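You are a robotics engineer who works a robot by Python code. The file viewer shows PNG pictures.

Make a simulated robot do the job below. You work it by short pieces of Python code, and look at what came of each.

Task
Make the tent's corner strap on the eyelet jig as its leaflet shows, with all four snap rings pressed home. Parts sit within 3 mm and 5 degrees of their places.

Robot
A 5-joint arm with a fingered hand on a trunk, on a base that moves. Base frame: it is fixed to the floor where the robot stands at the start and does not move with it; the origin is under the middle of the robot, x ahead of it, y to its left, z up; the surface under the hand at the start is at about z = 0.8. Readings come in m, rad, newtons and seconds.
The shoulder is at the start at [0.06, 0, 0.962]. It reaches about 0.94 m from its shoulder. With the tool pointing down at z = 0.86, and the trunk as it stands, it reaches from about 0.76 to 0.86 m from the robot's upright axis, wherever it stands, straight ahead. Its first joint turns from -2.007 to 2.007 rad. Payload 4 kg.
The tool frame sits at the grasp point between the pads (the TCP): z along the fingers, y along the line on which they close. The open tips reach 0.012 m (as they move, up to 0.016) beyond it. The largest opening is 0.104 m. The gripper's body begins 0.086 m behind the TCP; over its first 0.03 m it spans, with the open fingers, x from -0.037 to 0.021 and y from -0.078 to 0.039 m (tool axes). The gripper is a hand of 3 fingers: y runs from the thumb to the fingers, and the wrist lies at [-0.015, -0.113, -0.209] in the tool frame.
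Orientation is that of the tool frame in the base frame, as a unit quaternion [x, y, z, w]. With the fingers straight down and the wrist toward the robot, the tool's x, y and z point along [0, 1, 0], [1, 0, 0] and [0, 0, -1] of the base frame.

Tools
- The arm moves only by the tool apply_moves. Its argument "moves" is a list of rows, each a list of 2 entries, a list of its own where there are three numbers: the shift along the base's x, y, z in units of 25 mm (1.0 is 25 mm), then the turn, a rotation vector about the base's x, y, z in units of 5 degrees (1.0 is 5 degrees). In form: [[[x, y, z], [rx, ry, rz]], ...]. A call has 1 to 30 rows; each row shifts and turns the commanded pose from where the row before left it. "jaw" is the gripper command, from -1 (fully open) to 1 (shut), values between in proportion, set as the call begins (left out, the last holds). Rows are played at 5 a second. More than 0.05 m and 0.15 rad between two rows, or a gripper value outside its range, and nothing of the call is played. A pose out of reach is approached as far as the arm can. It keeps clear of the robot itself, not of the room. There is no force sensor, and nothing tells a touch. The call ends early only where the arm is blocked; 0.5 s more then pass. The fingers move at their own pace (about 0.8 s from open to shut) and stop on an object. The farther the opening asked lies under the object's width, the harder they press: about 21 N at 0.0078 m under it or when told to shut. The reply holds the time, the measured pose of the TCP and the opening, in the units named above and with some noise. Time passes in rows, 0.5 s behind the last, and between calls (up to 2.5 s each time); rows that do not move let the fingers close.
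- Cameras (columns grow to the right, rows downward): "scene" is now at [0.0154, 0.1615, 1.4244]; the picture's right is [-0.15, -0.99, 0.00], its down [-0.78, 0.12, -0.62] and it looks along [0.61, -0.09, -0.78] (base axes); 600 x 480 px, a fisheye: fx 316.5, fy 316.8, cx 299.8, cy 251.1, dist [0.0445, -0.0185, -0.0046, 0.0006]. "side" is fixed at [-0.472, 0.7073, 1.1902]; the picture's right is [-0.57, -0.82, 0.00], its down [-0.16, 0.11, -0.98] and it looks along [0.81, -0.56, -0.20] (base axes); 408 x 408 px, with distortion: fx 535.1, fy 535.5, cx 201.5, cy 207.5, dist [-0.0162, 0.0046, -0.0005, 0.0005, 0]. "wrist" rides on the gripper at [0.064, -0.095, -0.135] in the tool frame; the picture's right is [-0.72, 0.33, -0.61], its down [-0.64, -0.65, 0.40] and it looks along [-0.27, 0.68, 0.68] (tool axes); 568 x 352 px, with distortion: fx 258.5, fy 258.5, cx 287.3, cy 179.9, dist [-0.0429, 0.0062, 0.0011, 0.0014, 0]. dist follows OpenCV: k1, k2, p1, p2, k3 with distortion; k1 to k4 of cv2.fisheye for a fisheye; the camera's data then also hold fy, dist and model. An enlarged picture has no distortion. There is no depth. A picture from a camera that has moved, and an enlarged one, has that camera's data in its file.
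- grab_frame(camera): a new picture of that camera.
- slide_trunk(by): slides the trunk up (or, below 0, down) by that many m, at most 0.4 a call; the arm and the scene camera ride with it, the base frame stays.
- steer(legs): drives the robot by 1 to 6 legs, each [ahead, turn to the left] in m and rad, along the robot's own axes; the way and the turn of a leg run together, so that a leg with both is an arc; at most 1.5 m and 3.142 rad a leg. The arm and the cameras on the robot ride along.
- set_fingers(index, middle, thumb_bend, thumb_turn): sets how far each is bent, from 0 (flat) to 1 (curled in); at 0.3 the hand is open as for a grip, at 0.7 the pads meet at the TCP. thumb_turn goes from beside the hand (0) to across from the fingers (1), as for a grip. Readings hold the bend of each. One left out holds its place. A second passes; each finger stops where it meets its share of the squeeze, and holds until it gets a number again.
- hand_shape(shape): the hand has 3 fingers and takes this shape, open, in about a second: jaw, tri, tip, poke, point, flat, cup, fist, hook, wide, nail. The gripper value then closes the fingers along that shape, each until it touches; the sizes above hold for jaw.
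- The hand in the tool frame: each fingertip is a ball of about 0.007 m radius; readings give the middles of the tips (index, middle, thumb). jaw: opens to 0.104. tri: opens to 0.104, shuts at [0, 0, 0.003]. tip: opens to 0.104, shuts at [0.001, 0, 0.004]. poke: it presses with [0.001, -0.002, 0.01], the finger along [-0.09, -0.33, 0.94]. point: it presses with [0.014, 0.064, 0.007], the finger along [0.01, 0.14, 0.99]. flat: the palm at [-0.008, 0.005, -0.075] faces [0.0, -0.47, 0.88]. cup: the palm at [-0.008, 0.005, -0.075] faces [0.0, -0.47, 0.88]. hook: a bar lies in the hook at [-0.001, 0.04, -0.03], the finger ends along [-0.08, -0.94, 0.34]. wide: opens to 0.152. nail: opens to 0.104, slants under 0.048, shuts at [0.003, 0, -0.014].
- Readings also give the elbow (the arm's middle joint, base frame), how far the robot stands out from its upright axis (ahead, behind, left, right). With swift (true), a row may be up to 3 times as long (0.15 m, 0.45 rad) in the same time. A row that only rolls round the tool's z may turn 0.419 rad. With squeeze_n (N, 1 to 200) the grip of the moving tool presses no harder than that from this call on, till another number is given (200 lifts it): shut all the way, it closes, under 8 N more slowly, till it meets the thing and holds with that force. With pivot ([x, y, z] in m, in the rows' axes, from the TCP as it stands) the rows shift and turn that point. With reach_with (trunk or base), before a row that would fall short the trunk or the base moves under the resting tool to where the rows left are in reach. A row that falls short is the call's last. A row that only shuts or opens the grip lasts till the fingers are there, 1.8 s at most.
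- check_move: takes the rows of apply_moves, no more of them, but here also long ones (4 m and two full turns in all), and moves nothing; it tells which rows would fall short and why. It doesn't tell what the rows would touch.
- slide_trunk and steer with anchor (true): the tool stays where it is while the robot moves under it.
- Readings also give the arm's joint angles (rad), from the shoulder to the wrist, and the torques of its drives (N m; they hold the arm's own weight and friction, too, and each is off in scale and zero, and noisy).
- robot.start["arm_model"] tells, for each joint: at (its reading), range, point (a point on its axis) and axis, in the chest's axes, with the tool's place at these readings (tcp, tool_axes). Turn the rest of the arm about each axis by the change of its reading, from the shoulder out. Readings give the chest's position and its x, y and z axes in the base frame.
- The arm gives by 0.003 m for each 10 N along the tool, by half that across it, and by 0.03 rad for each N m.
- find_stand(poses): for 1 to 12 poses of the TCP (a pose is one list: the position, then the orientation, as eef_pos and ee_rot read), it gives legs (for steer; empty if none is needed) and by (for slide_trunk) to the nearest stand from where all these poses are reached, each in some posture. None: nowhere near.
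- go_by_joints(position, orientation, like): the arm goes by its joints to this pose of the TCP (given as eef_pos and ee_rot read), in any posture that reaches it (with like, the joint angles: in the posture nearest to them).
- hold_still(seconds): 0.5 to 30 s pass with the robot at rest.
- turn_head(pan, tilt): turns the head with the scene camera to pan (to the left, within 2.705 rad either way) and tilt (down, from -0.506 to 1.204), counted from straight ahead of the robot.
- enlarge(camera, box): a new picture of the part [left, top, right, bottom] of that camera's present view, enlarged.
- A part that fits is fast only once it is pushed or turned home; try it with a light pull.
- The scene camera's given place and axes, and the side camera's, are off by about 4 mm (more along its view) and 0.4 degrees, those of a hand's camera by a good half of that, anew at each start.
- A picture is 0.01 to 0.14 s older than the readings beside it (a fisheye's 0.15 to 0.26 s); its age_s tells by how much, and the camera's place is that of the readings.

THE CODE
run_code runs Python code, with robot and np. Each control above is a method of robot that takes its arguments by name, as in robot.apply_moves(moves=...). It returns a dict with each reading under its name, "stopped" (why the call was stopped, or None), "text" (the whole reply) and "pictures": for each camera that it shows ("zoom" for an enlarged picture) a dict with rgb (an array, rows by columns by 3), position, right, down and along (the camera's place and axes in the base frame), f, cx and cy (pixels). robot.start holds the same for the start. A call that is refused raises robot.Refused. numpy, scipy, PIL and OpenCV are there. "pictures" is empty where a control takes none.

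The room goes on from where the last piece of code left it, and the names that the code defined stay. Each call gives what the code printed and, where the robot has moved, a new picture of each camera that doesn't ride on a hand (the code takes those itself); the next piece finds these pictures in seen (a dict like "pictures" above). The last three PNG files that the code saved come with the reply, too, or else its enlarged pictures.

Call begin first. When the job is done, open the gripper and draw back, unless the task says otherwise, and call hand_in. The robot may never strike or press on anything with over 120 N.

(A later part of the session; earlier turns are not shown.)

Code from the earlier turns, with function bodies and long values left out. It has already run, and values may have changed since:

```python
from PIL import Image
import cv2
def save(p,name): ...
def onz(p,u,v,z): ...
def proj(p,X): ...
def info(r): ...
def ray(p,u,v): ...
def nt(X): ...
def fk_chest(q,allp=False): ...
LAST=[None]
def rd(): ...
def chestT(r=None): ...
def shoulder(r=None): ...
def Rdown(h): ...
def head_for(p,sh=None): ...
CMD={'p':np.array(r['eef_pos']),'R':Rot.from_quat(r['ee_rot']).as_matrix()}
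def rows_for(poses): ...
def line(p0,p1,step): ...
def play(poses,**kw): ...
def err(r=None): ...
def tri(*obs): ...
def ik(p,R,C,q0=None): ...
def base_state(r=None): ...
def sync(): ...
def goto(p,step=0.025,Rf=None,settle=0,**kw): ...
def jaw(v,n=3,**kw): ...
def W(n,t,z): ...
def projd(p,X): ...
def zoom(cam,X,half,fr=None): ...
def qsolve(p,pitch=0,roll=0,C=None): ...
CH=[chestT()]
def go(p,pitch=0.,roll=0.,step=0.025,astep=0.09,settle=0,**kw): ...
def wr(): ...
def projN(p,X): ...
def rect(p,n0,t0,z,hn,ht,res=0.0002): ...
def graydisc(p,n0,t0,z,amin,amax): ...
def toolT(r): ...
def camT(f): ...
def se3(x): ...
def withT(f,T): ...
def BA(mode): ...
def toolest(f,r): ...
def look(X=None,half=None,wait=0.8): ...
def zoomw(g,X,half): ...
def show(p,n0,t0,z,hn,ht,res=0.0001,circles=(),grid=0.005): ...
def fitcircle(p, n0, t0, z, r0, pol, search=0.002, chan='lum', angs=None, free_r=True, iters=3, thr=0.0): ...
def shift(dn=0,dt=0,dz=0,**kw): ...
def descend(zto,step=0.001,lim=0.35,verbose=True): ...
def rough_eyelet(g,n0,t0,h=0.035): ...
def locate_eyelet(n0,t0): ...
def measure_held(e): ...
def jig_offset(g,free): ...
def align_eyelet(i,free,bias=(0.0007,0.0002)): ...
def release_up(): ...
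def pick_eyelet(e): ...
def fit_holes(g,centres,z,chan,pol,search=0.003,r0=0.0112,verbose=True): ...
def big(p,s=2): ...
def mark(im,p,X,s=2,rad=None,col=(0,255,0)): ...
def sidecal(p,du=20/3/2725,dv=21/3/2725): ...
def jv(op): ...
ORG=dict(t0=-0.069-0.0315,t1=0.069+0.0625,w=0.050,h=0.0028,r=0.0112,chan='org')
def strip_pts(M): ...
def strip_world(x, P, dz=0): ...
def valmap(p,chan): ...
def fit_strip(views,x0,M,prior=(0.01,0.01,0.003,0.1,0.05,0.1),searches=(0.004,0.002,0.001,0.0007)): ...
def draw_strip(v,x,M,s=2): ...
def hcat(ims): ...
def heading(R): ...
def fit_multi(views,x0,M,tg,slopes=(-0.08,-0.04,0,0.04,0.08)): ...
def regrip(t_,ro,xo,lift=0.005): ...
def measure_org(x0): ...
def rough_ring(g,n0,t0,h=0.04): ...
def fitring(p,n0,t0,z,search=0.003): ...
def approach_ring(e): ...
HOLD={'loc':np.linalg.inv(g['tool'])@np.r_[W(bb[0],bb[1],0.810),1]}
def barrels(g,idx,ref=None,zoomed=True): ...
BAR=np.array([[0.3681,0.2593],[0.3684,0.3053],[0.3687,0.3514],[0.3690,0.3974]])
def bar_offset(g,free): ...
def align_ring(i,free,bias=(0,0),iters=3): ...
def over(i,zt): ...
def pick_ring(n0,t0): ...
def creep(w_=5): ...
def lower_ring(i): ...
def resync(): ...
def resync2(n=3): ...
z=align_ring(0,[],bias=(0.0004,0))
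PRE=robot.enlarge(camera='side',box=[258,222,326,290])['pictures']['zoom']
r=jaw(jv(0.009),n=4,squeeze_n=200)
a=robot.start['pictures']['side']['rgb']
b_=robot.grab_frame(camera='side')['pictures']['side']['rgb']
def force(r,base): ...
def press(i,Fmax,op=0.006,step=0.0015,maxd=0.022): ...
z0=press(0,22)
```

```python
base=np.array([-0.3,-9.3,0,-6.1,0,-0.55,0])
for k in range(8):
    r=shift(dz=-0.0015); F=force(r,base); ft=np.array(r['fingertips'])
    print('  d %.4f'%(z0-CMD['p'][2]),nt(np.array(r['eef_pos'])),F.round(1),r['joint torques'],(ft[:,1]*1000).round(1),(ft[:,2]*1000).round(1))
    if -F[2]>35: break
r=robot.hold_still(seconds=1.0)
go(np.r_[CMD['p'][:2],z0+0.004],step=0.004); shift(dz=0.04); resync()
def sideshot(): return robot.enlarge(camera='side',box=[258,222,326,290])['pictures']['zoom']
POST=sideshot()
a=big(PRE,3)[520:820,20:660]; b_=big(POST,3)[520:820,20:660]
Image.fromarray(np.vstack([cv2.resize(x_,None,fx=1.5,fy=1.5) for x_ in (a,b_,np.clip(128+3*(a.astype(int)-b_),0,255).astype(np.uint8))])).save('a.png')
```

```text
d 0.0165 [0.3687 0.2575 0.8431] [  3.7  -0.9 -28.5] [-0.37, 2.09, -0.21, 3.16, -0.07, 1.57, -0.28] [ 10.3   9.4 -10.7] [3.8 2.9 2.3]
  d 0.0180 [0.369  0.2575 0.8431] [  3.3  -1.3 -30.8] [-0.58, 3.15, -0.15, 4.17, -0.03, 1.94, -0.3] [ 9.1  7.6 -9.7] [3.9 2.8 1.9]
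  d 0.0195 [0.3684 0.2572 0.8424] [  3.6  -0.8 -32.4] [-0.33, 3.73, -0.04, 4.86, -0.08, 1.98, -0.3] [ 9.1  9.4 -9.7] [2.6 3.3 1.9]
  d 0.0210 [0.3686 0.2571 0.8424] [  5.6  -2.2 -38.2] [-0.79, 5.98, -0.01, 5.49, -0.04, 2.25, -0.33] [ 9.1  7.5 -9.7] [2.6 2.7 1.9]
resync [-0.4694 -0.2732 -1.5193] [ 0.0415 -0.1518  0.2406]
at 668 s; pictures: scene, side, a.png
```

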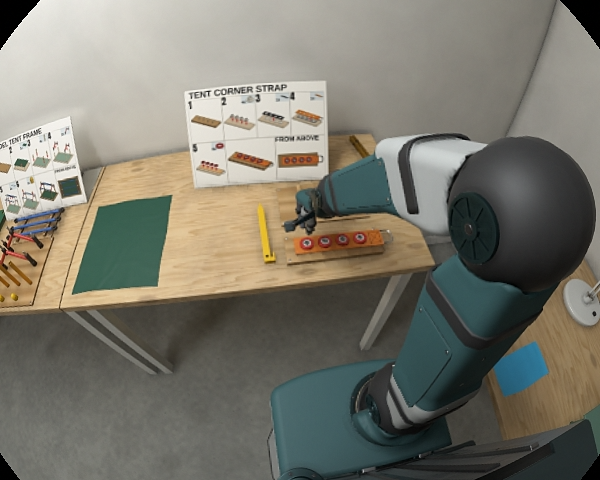

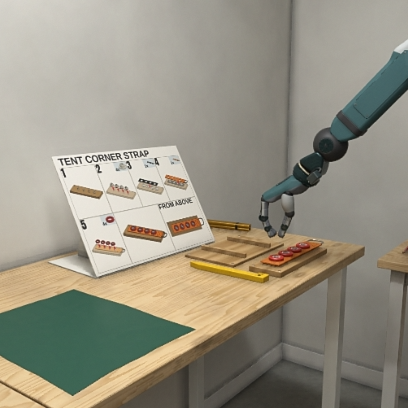

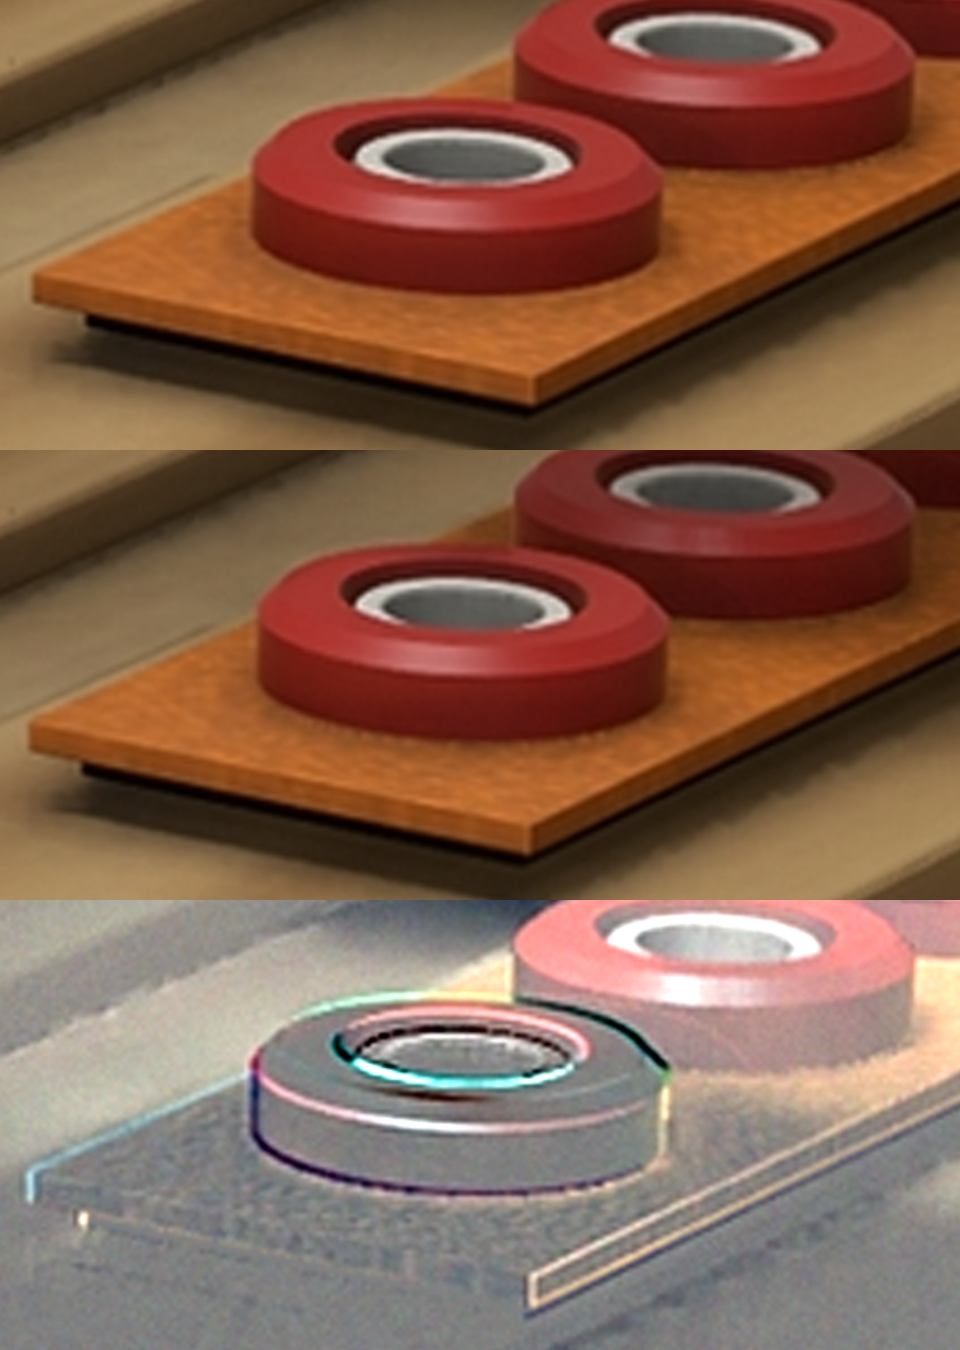

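```python
for i in (1,2,3):
    print('ring',i); z0=press(i,34,step=0.002,maxd=0.025)
    go(np.r_[CMD['p'][:2],z0+0.004],step=0.004); shift(dz=0.02); resync()
go(W(0.385,0.33,0.89))
POST2=sideshot()
a=big(PRE,3)[330:820,20:1000]; b_=big(POST2,3)[330:820,20:1000]
Image.fromarray(np.vstack([a,b_,np.clip(128+3*(a.astype(int)-b_),0,255).astype(np.uint8)])).save('a.png')
```

```text
ring 1
tool [0.3685 0.3049 0.8477] [[0.0085, 0.0104, 0.0043], [-0.0086, 0.0098, 0.0035], [-0.0003, -0.0117, 0.0026]]
  d 0.0020 [0.3682 0.3048 0.8444] [-0.6  1.8  1.1] [ 10.4   9.8 -11.7] [4.3 3.5 2.6]
  d 0.0040 [0.3688 0.3041 0.844 ] [ 0.1  1.  -2.2] [ 10.4   9.8 -11.7] [4.3 3.5 2.6]
  d 0.0060 [0.3689 0.3041 0.8439] [ 0.4 -0.2 -6.4] [ 10.    9.8 -11.7] [3.8 3.5 2.6]
  d 0.0080 [0.369  0.304  0.8438] [-1.3  1.  -5.2] [ 10.   10.2 -11.7] [3.8 3.8 2.6]
  d 0.0100 [0.3684 0.3039 0.8435] [-1.3  1.5 -9.3] [  9.9  10.9 -11.7] [4.  4.  2.6]
  d 0.0120 [0.3685 0.3041 0.8436] [  1.8   1.5 -16. ] [ 10.8  10.9 -10.1] [3.9 4.  3.5]
  d 0.0140 [0.3691 0.304  0.8437] [ -2.1   1.3 -17.3] [  8.9   8.9 -10.2] [3.4 4.3 3.2]
  d 0.0160 [0.3685 0.3052 0.8432] [  0.9   2.1 -22.9] [ 10.1  10.1 -10.9] [4.3 4.  2.4]
  d 0.0180 [0.3689 0.3056 0.8434] [ -1.5   0.6 -24.4] [ 10.3  10.1 -11.1] [4.3 4.  2.8]
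  d 0.0200 [0.3687 0.3053 0.8433] [  0.6  -3.1 -28.4] [ 10.3  10.1 -11.1] [4.3 4.  2.8]
  d 0.0220 [0.3689 0.3052 0.8431] [ -0.3  -0.1 -31.6] [ 10.3  10.1 -11.1] [4.3 4.  2.8]
  d 0.0240 [0.3691 0.3048 0.8431] [  1.1  -2.9 -39.8] [ 10.3  10.1 -11.3] [4.3 4.  2.7]
held [  1.   -2.3 -37.4]
resync [-0.2726 -1.5312  0.6888] [ 0.2589 -0.0303 -0.0823]
ring 2
tool [0.3695 0.3514 0.8481] [[0.0089, 0.0103, 0.0043], [-0.0083, 0.0097, 0.0038], [-0.0003, -0.0113, 0.0033]]
  d 0.0020 [0.3684 0.3524 0.8434] [ 1.6 -1.  -2.7] [ 10.3   9.7 -11.3] [4.3 3.8 3.3]
  d 0.0040 [0.3682 0.352  0.8432] [ 1.  -0.6 -5.1] [ 10.3   9.7 -11.3] [4.3 3.8 3.3]
  d 0.0060 [0.3683 0.3518 0.8433] [ 0.1 -1.5 -5.8] [  8.9   9.7 -11.3] [3.9 3.8 3.3]
  d 0.0080 [0.3682 0.3519 0.8432] [  1.4   1.4 -10.8] [  8.9   9.7 -11.3] [3.9 3.8 3.3]
  d 0.0100 [0.3685 0.352  0.843 ] [  3.5   2.  -18.2] [ 11.3  10.4 -10.2] [4.3 4.4 3.8]
  d 0.0120 [0.3687 0.3525 0.8426] [  2.8   0.1 -20.1] [ 10.2   9.4 -11.4] [4.1 3.9 3.2]
  d 0.0140 [0.369  0.3525 0.8425] [  3.4  -0.2 -23.9] [ 10.2   9.4 -11.4] [4.1 3.9 3.2]
  d 0.0160 [0.3701 0.352  0.8421] [  1.7   0.  -25.8] [  9.3  11.3 -12.5] [4.2 4.1 3.2]
  d 0.0180 [0.3683 0.3519 0.8418] [  1.9  -1.7 -27.8] [  9.7   9.8 -11. ] [4.2 3.7 3. ]
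  d 0.0200 [0.3687 0.3516 0.8417] [  3.8  -0.6 -33.9] [  9.7   9.4 -10.8] [4.2 4.1 2.2]
  d 0.0220 [0.3681 0.3515 0.8422] [  4.8  -2.2 -39.4] [ 11.4   9.4 -10.3] [4.  4.1 3.2]
held [  1.6   2.  -36.7]
resync [-0.397   0.8531  0.7246] [-0.0842  0.0779  0.0525]
ring 3
tool [0.3702 0.3991 0.8468] [[0.0096, 0.0096, 0.0034], [-0.009, 0.0103, 0.0044], [0.0001, -0.0111, 0.004]]
  d 0.0020 [0.3689 0.3962 0.8432] [ 0.1  0.9 -0.5] [  9.6  10.3 -11.1] [3.4 4.4 4. ]
  d 0.0040 [0.3689 0.3968 0.8423] [-0.7  0.1 -1.1] [  9.6  10.3 -11.1] [3.4 4.4 4. ]
  d 0.0060 [0.3684 0.3959 0.8424] [ 0.4 -0.9 -5.8] [ 10.4  10.3 -11.1] [3.8 4.4 4. ]
  d 0.0080 [0.3682 0.3954 0.8429] [  1.   -2.  -11.3] [  9.   10.3 -11. ] [5.1 4.4 4.2]
  d 0.0100 [0.3696 0.3959 0.8424] [  1.9  -1.5 -12.6] [ 10.5  10.3 -10.6] [3.  4.4 3.7]
  d 0.0120 [0.3667 0.3948 0.8416] [  6.4   0.6 -14.1] [ 6.6  6.  -6.6] [2.4 1.9 0.3]
  d 0.0140 [0.3689 0.3951 0.8424] [  0.2   0.  -18.5] [ 7.8  9.5 -9.5] [2.9 3.3 2.4]
  d 0.0160 [0.3705 0.3963 0.842 ] [ -0.3  -1.  -23.7] [  9.6   9.3 -10.2] [4.5 3.4 3.6]
  d 0.0180 [0.3704 0.3965 0.842 ] [ -2.2  -1.1 -25.9] [ 10.8   9.7 -10.2] [3.5 3.6 3.6]
  d 0.0200 [0.3712 0.3963 0.8431] [ -4.1  -2.5 -29.8] [  8.4  10.9 -10.7] [4.6 4.  3.2]
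  d 0.0220 [0.3712 0.3963 0.843 ] [ -2.    0.  -34.6] [  8.4  10.8 -10.7] [4.6 4.  3.2]
held [ -0.8  -2.2 -35.8]
resync [ 0.9761  0.5574 -3.4912] [ 0.0936 -0.0671 -0.1029]
at 716 s; pictures: scene, side, a.png
```

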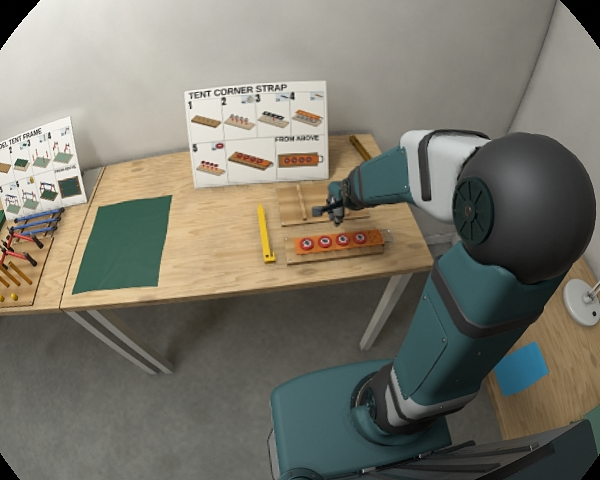

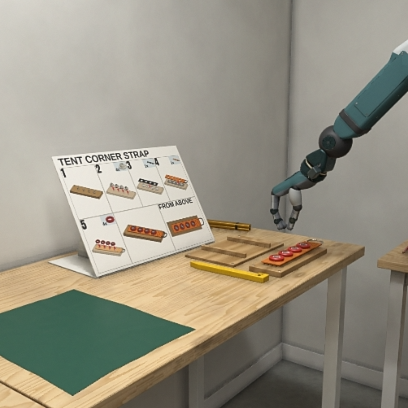

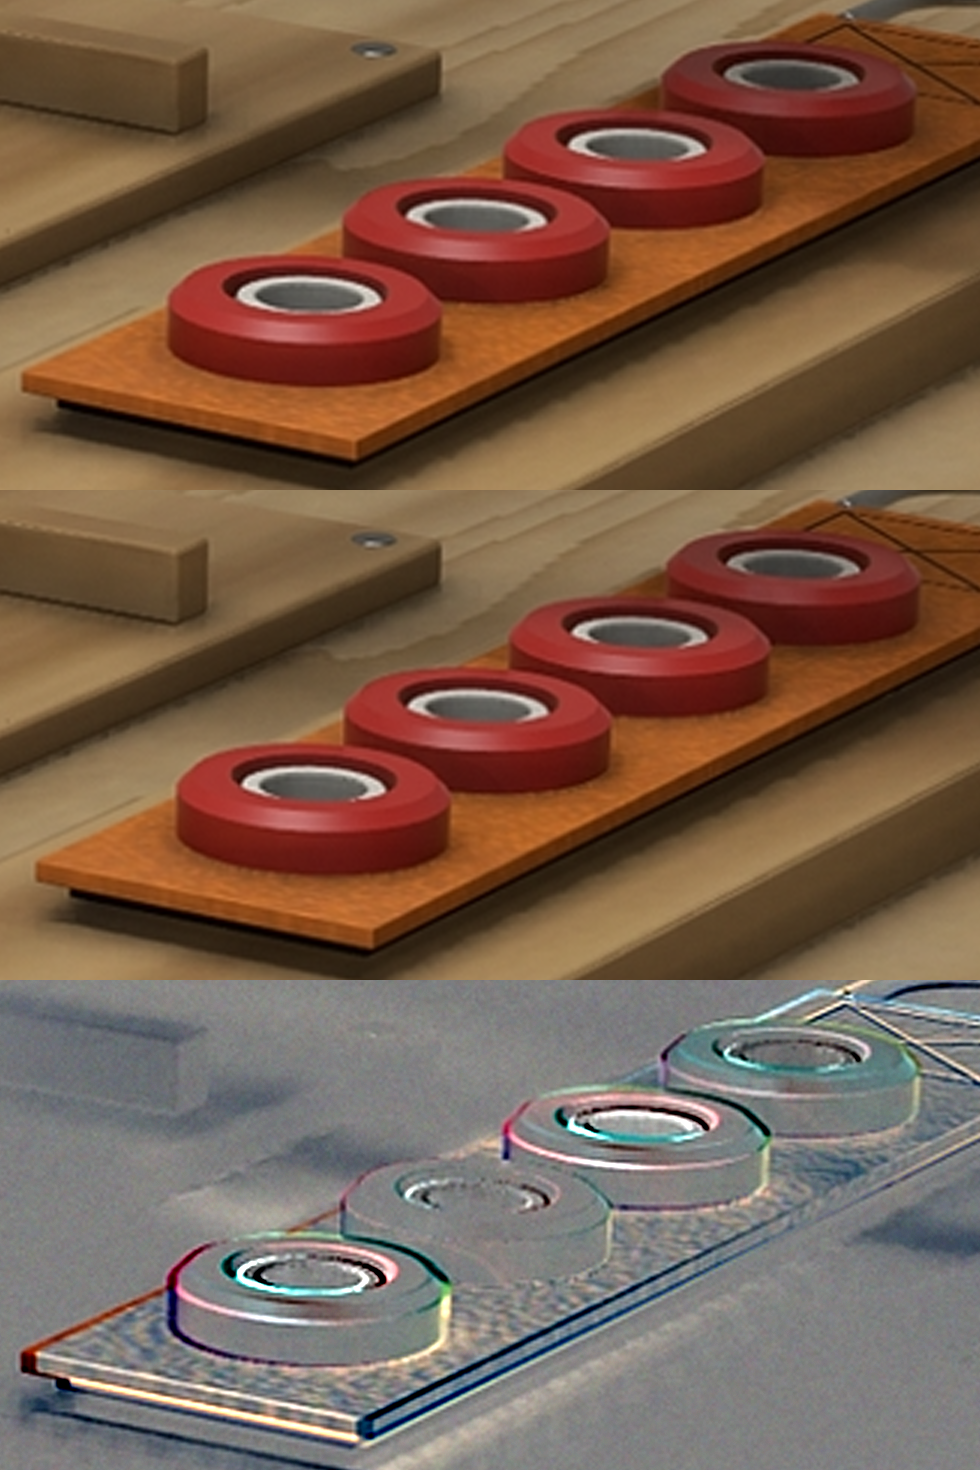

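```python
r=robot.hand_shape(shape='nail'); jaw(jv(0.043),n=4)
def pulltest(i):
    HOLD['loc']=np.array([0.002,-0.0004,-0.016,1])
    go(over(i,0.85)); go(over(i,0.83),step=0.006)
    g,z=look(W(*BAR[i],0.83),70); T=g['tool']; b,k=fitring(z,*BAR[i],0.8315); loc=(np.linalg.inv(T)@np.r_[W(b[0],b[1],0.8315),1])[:3]; print(b,k,loc)
    d=T[:3,:3]@np.array([loc[0]-0.002,loc[1]+0.0004,0]) if k>45 else np.zeros(3)
    go(CMD['p']+[d[0],d[1],0.8205-T[2,3]],step=0.004)
    hit=descend(CMD['p'][2]-0.0065,step=0.001,lim=0.15,verbose=False); print('hit',hit,nt(np.array(LAST[0]['eef_pos'])))
    shift(dz=0.001)
    r=jaw(1.0,n=1,squeeze_n=5); r=jaw(1.0,n=2); print(r['opening'],r['joint torques'])
    zc=CMD['p'][2]
    S0=zoom('side',W(*BAR[i],0.828),24)['rgb']
    r=shift(dz=0.0035,step=0.0012,settle=2); print(r['opening'],r['joint torques'],nt(np.array(r['eef_pos'])))
    S1=zoom('side',W(*BAR[i],0.828),24)['rgb']
    shift(dz=-0.0035,step=0.0012,settle=1); jaw(jv(0.043),n=4)
    shift(dz=0.03,step=0.006)
    S2=zoom('side',W(*BAR[i],0.828),24)['rgb']
    return cv2.resize(hcat([S0,S1,S2]),None,fx=1.5,fy=1.5,interpolation=cv2.INTER_CUBIC)
Image.fromarray(pulltest(0)).save('a.png')
```

```text
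[0.3682 0.2593 0.0109] 90 [ 0.0008 -0.0004  0.0004]
hit True [0.369  0.2615 0.8151]
0.0357 [-0.47, -8.45, -0.2, -4.16, -0.08, 0.08, -0.02]
0.0357 [-0.21, -9.4, -0.19, -4.45, -0.08, -0.06, -0.03] [0.3703 0.2616 0.8189]
at 739 s; pictures: scene, side, a.png
```

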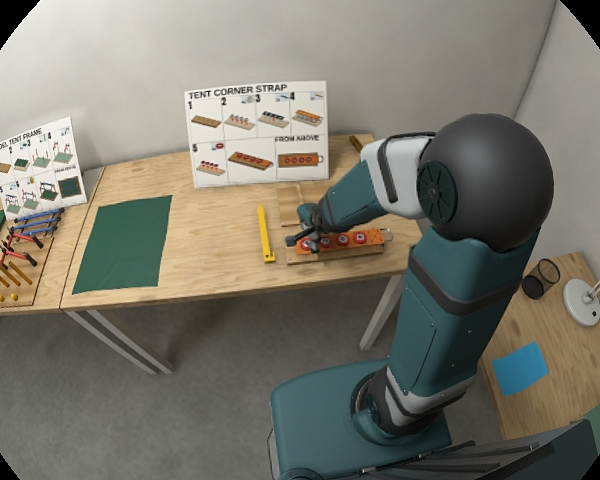

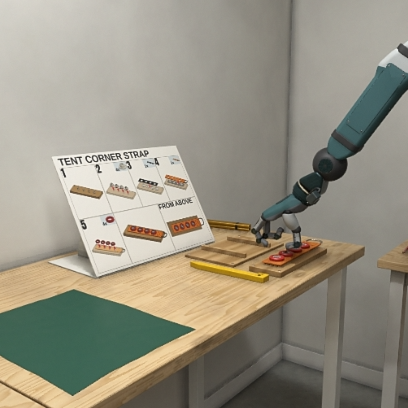

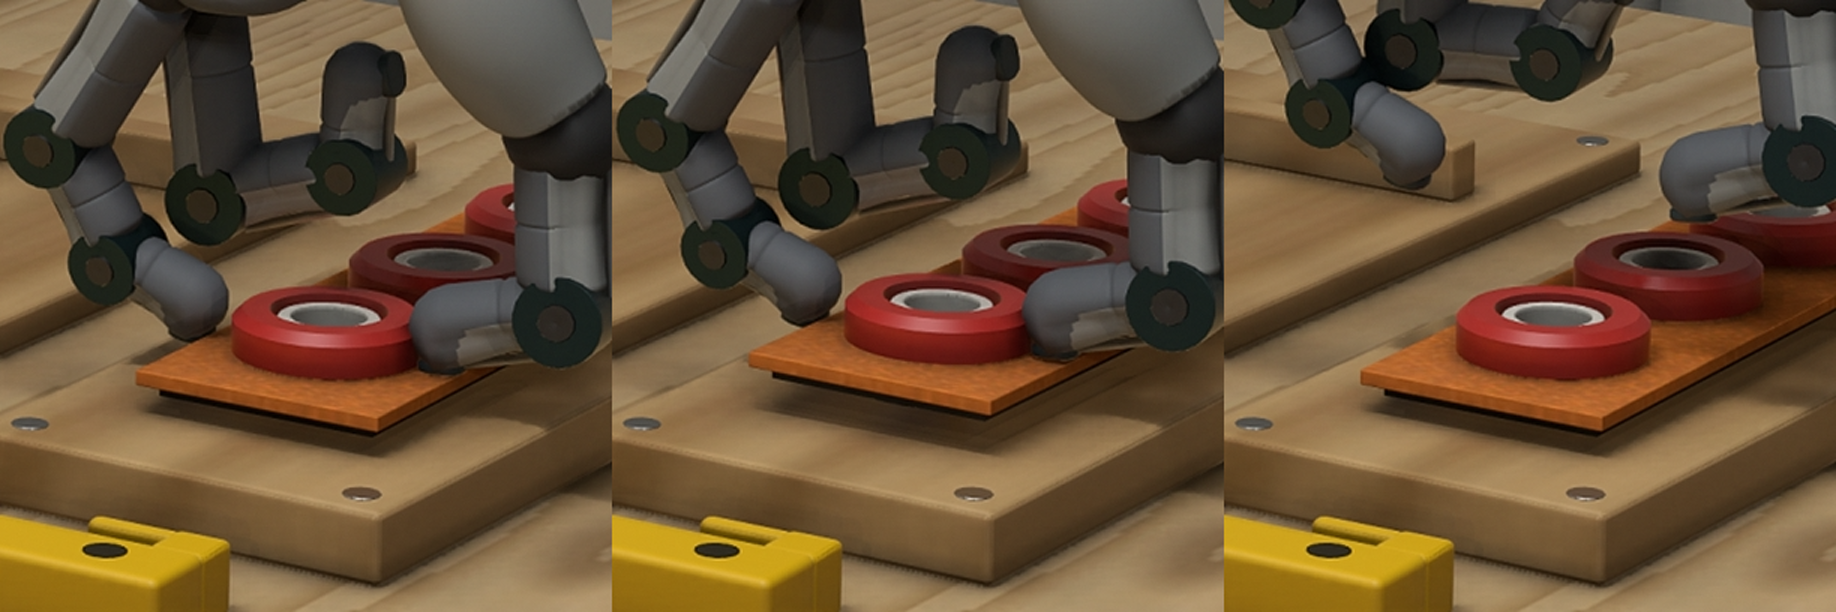

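```python
im3=pulltest(3); im2=pulltest(2)
Image.fromarray(np.vstack([im3,im2])).save('a.png')
```

```text
[0.3699 0.3985 0.0109] 90 [-0.0006  0.0001  0.001 ]
hit True [0.3689 0.3992 0.8167]
0.0297 [-0.22, -8.86, -0.22, -5.88, -0.03, -0.48, -0.02]
0.0296 [-0.24, -9.32, -0.3, -6.15, -0.01, -0.47, 0.02] [0.3691 0.4001 0.8201]
[0.3691 0.3523 0.0109] 90 [ 0.0008 -0.0003 -0.0002]
hit True [0.3686 0.354  0.8156]
0.0317 [-0.6, -9.0, 0.11, -5.6, -0.02, -0.47, -0.01]
0.0316 [-0.26, -9.38, -0.03, -6.4, -0.05, -0.65, 0.03] [0.369  0.3545 0.8191]
at 768 s; pictures: scene, side, a.png
```

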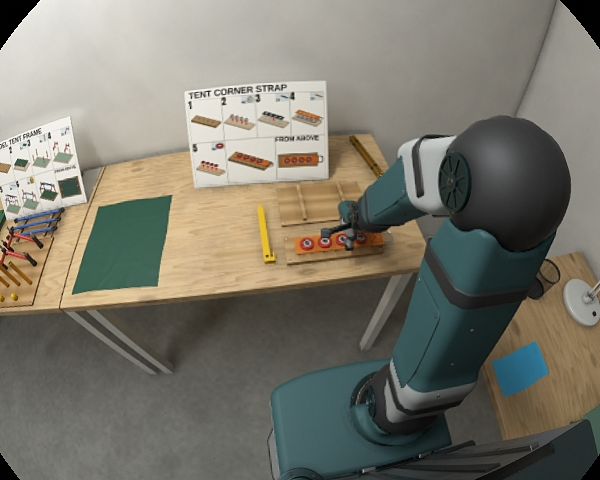

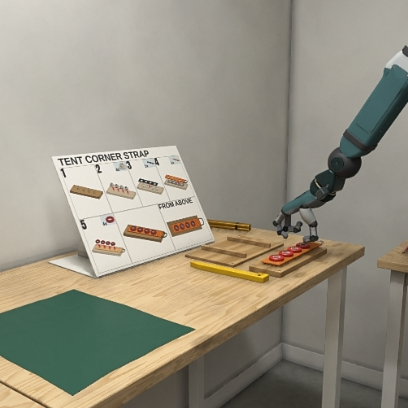

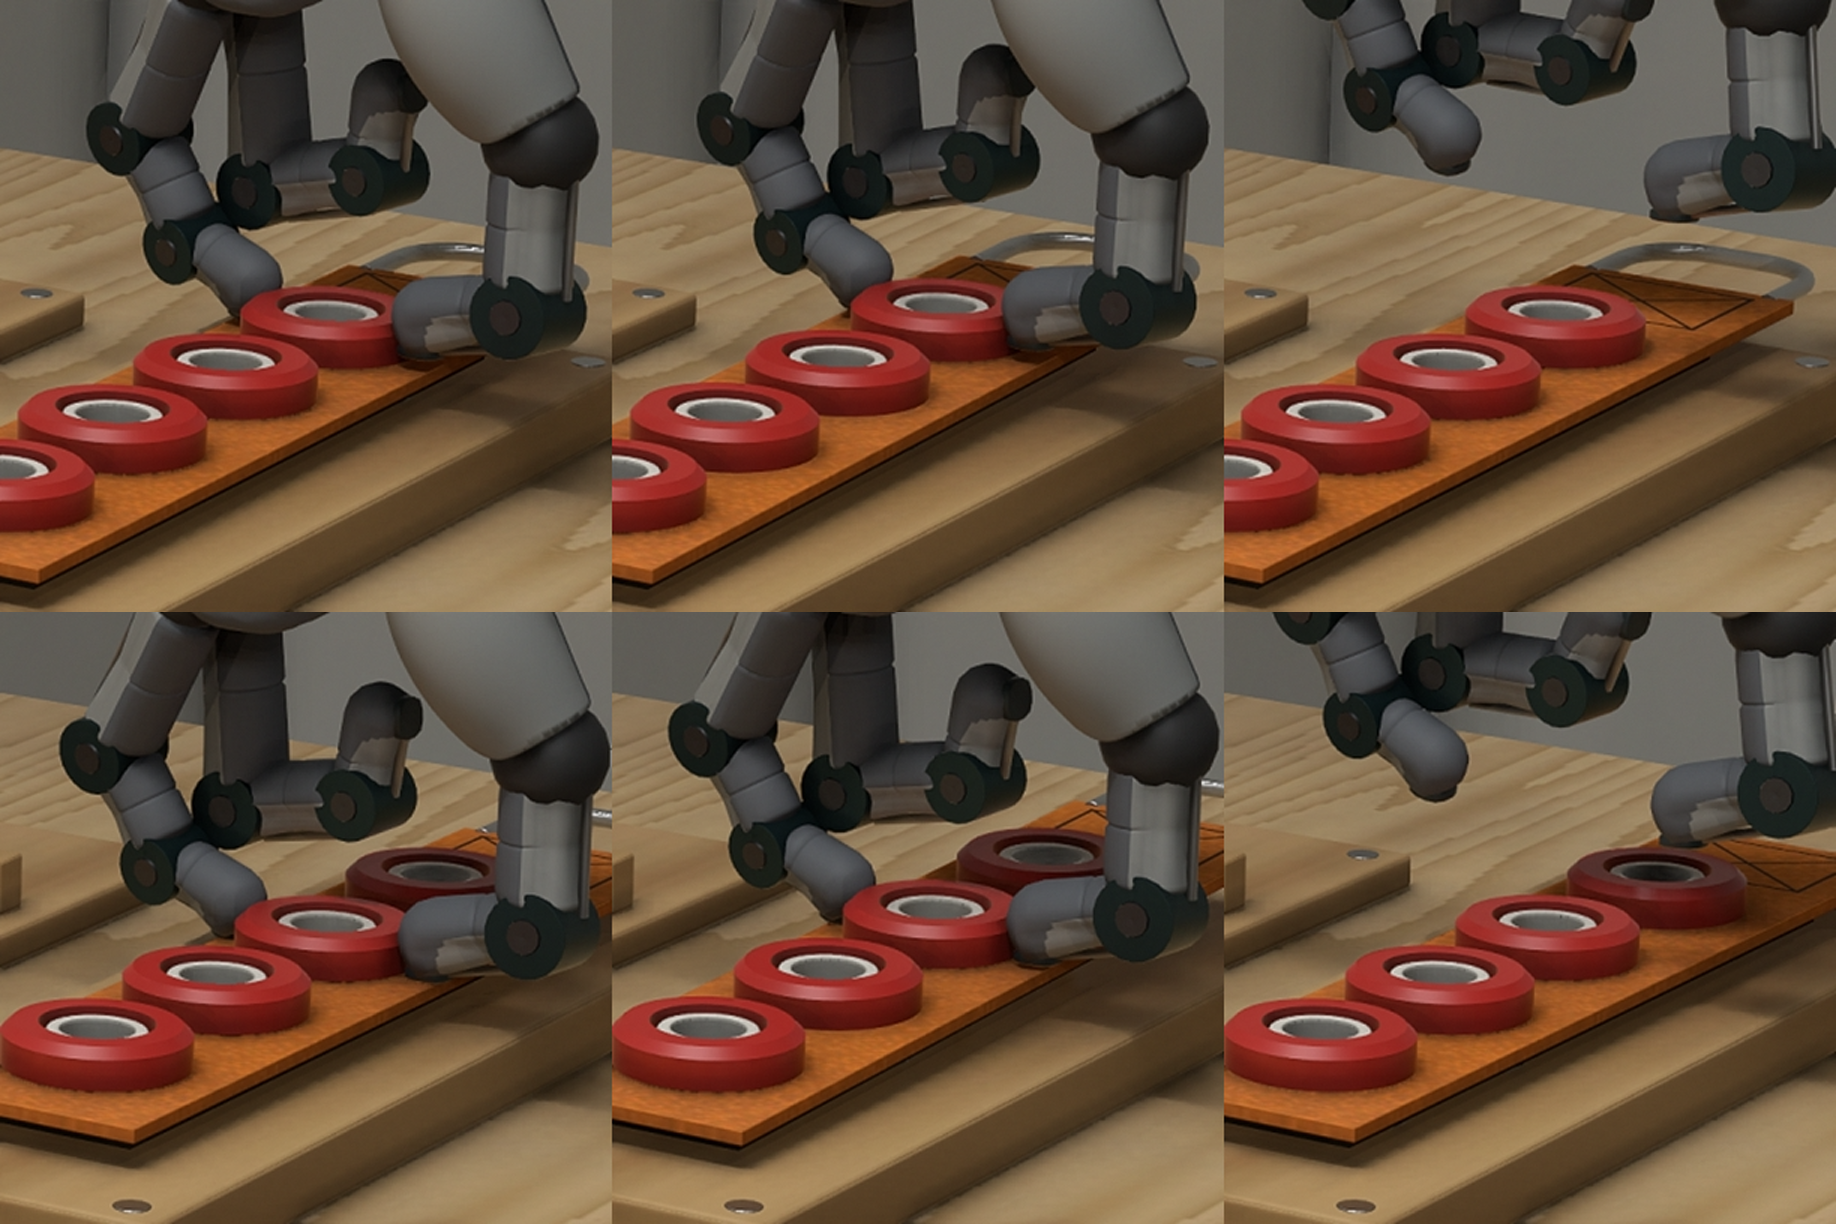

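```python
go(W(0.40,0.36,0.89)); r=robot.hand_shape(shape='jaw'); jaw(-1,n=4,squeeze_n=200)
go(W(0.41,0.43,0.90),0,0.3)
g=look(); Sb=sidecal(zoom('side',W(0.37,0.33,0.82),44)); x=fit_strip([g,Sb],[0.369,0.3285,0.8225,0,0,0],ORG)
top=rect(g,0.368,0.345,0.826,0.055,0.15,0.00025)[0]
go(W(0.43,0.44,1.0),0,0)
FIN=sideshot()
a=big(POST2,3)[300:820,20:1200]; b_=big(FIN,3)[300:820,20:1200]
Image.fromarray(np.vstack([a,b_])).save('a.png')
Image.fromarray(top).save('b.png')
a=robot.start['pictures']['side']['rgb']; b_=robot.grab_frame(camera='side')['pictures']['side']['rgb']
Image.fromarray(cv2.resize(np.vstack([a[135:320,30:370],b_[135:320,30:370]]),None,fx=3,fy=3,interpolation=cv2.INTER_CUBIC)).save('c.png')
print(LAST[0]['opening'],LAST[0]['eef_pos'])
```

```text
strip n,t,z 0.3685 0.3276 0.8225 yaw -0.10 slope_t 0.14 slope_n 0.70 inl 210 [np.int64(177), np.int64(248)]
0.0956 [0.544, -0.2856, 1.0018]
at 780 s; pictures: scene, side, a.png, b.png, c.png
```

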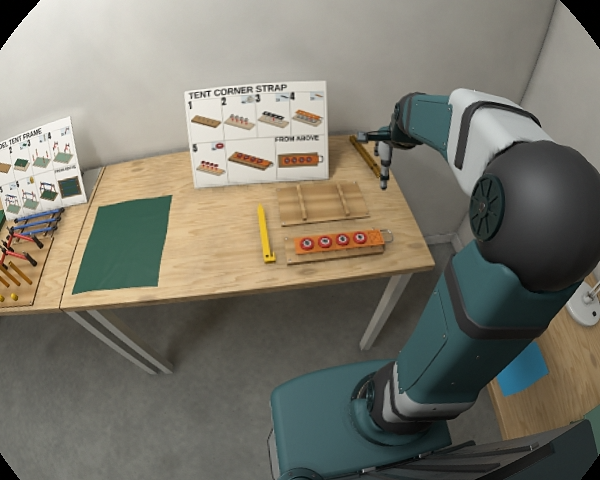

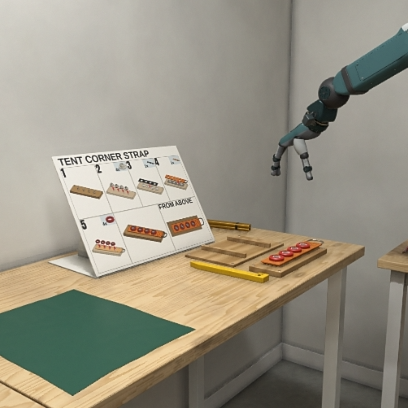

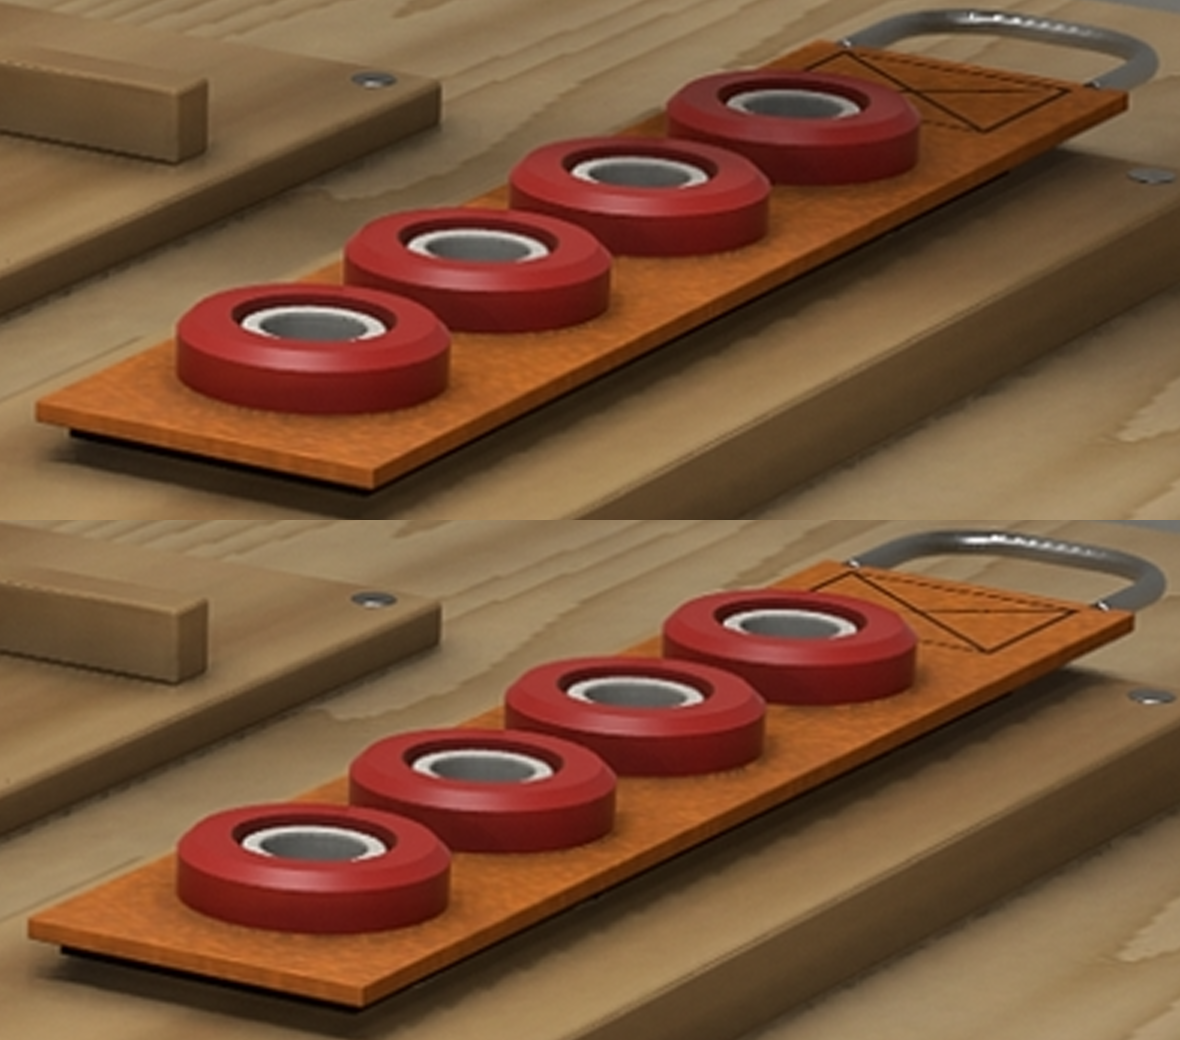

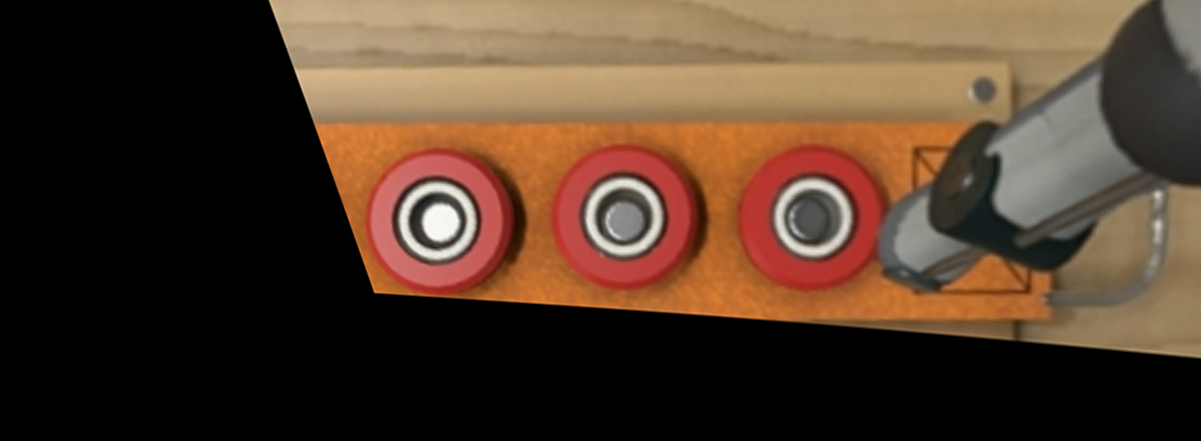

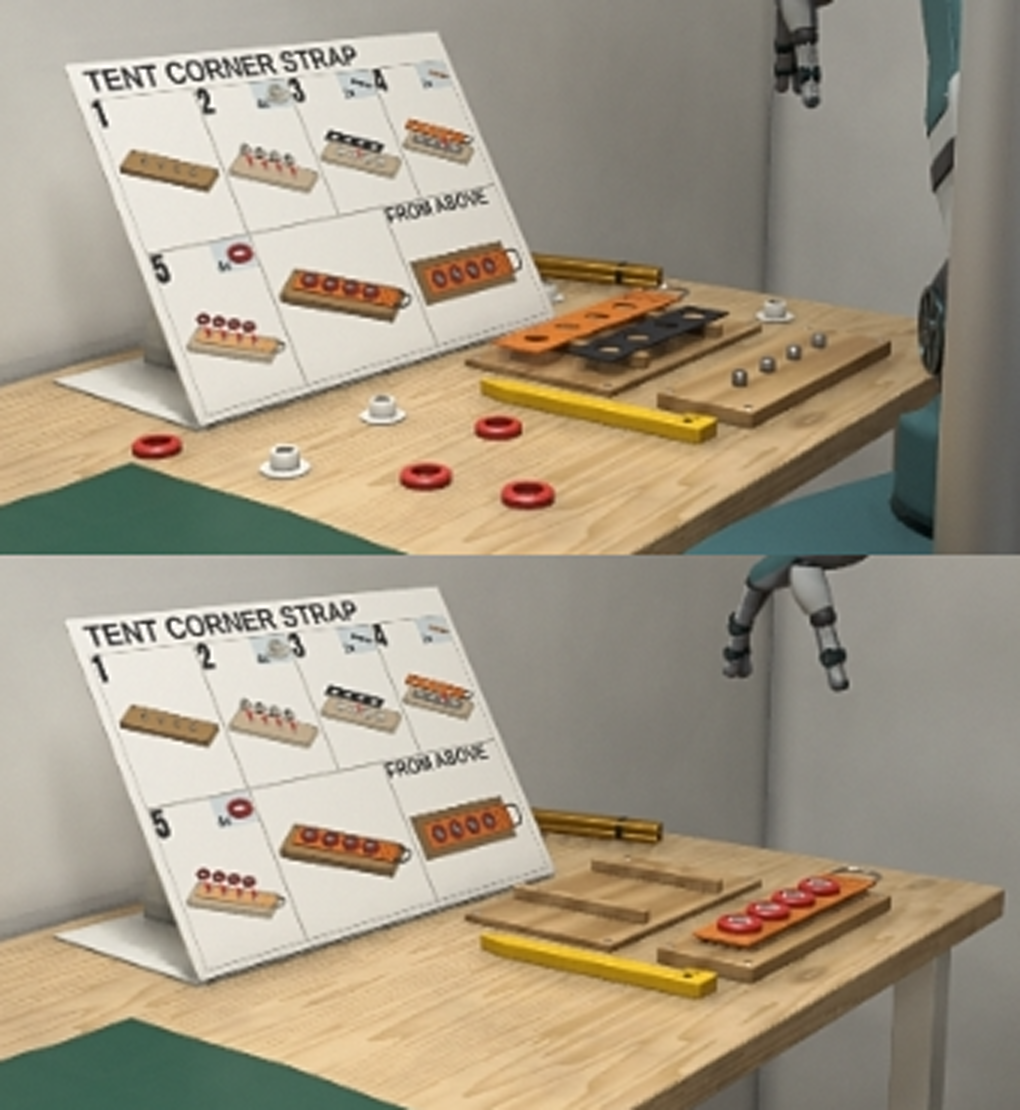

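Request:
hand_in()

```text
Handed in.
```

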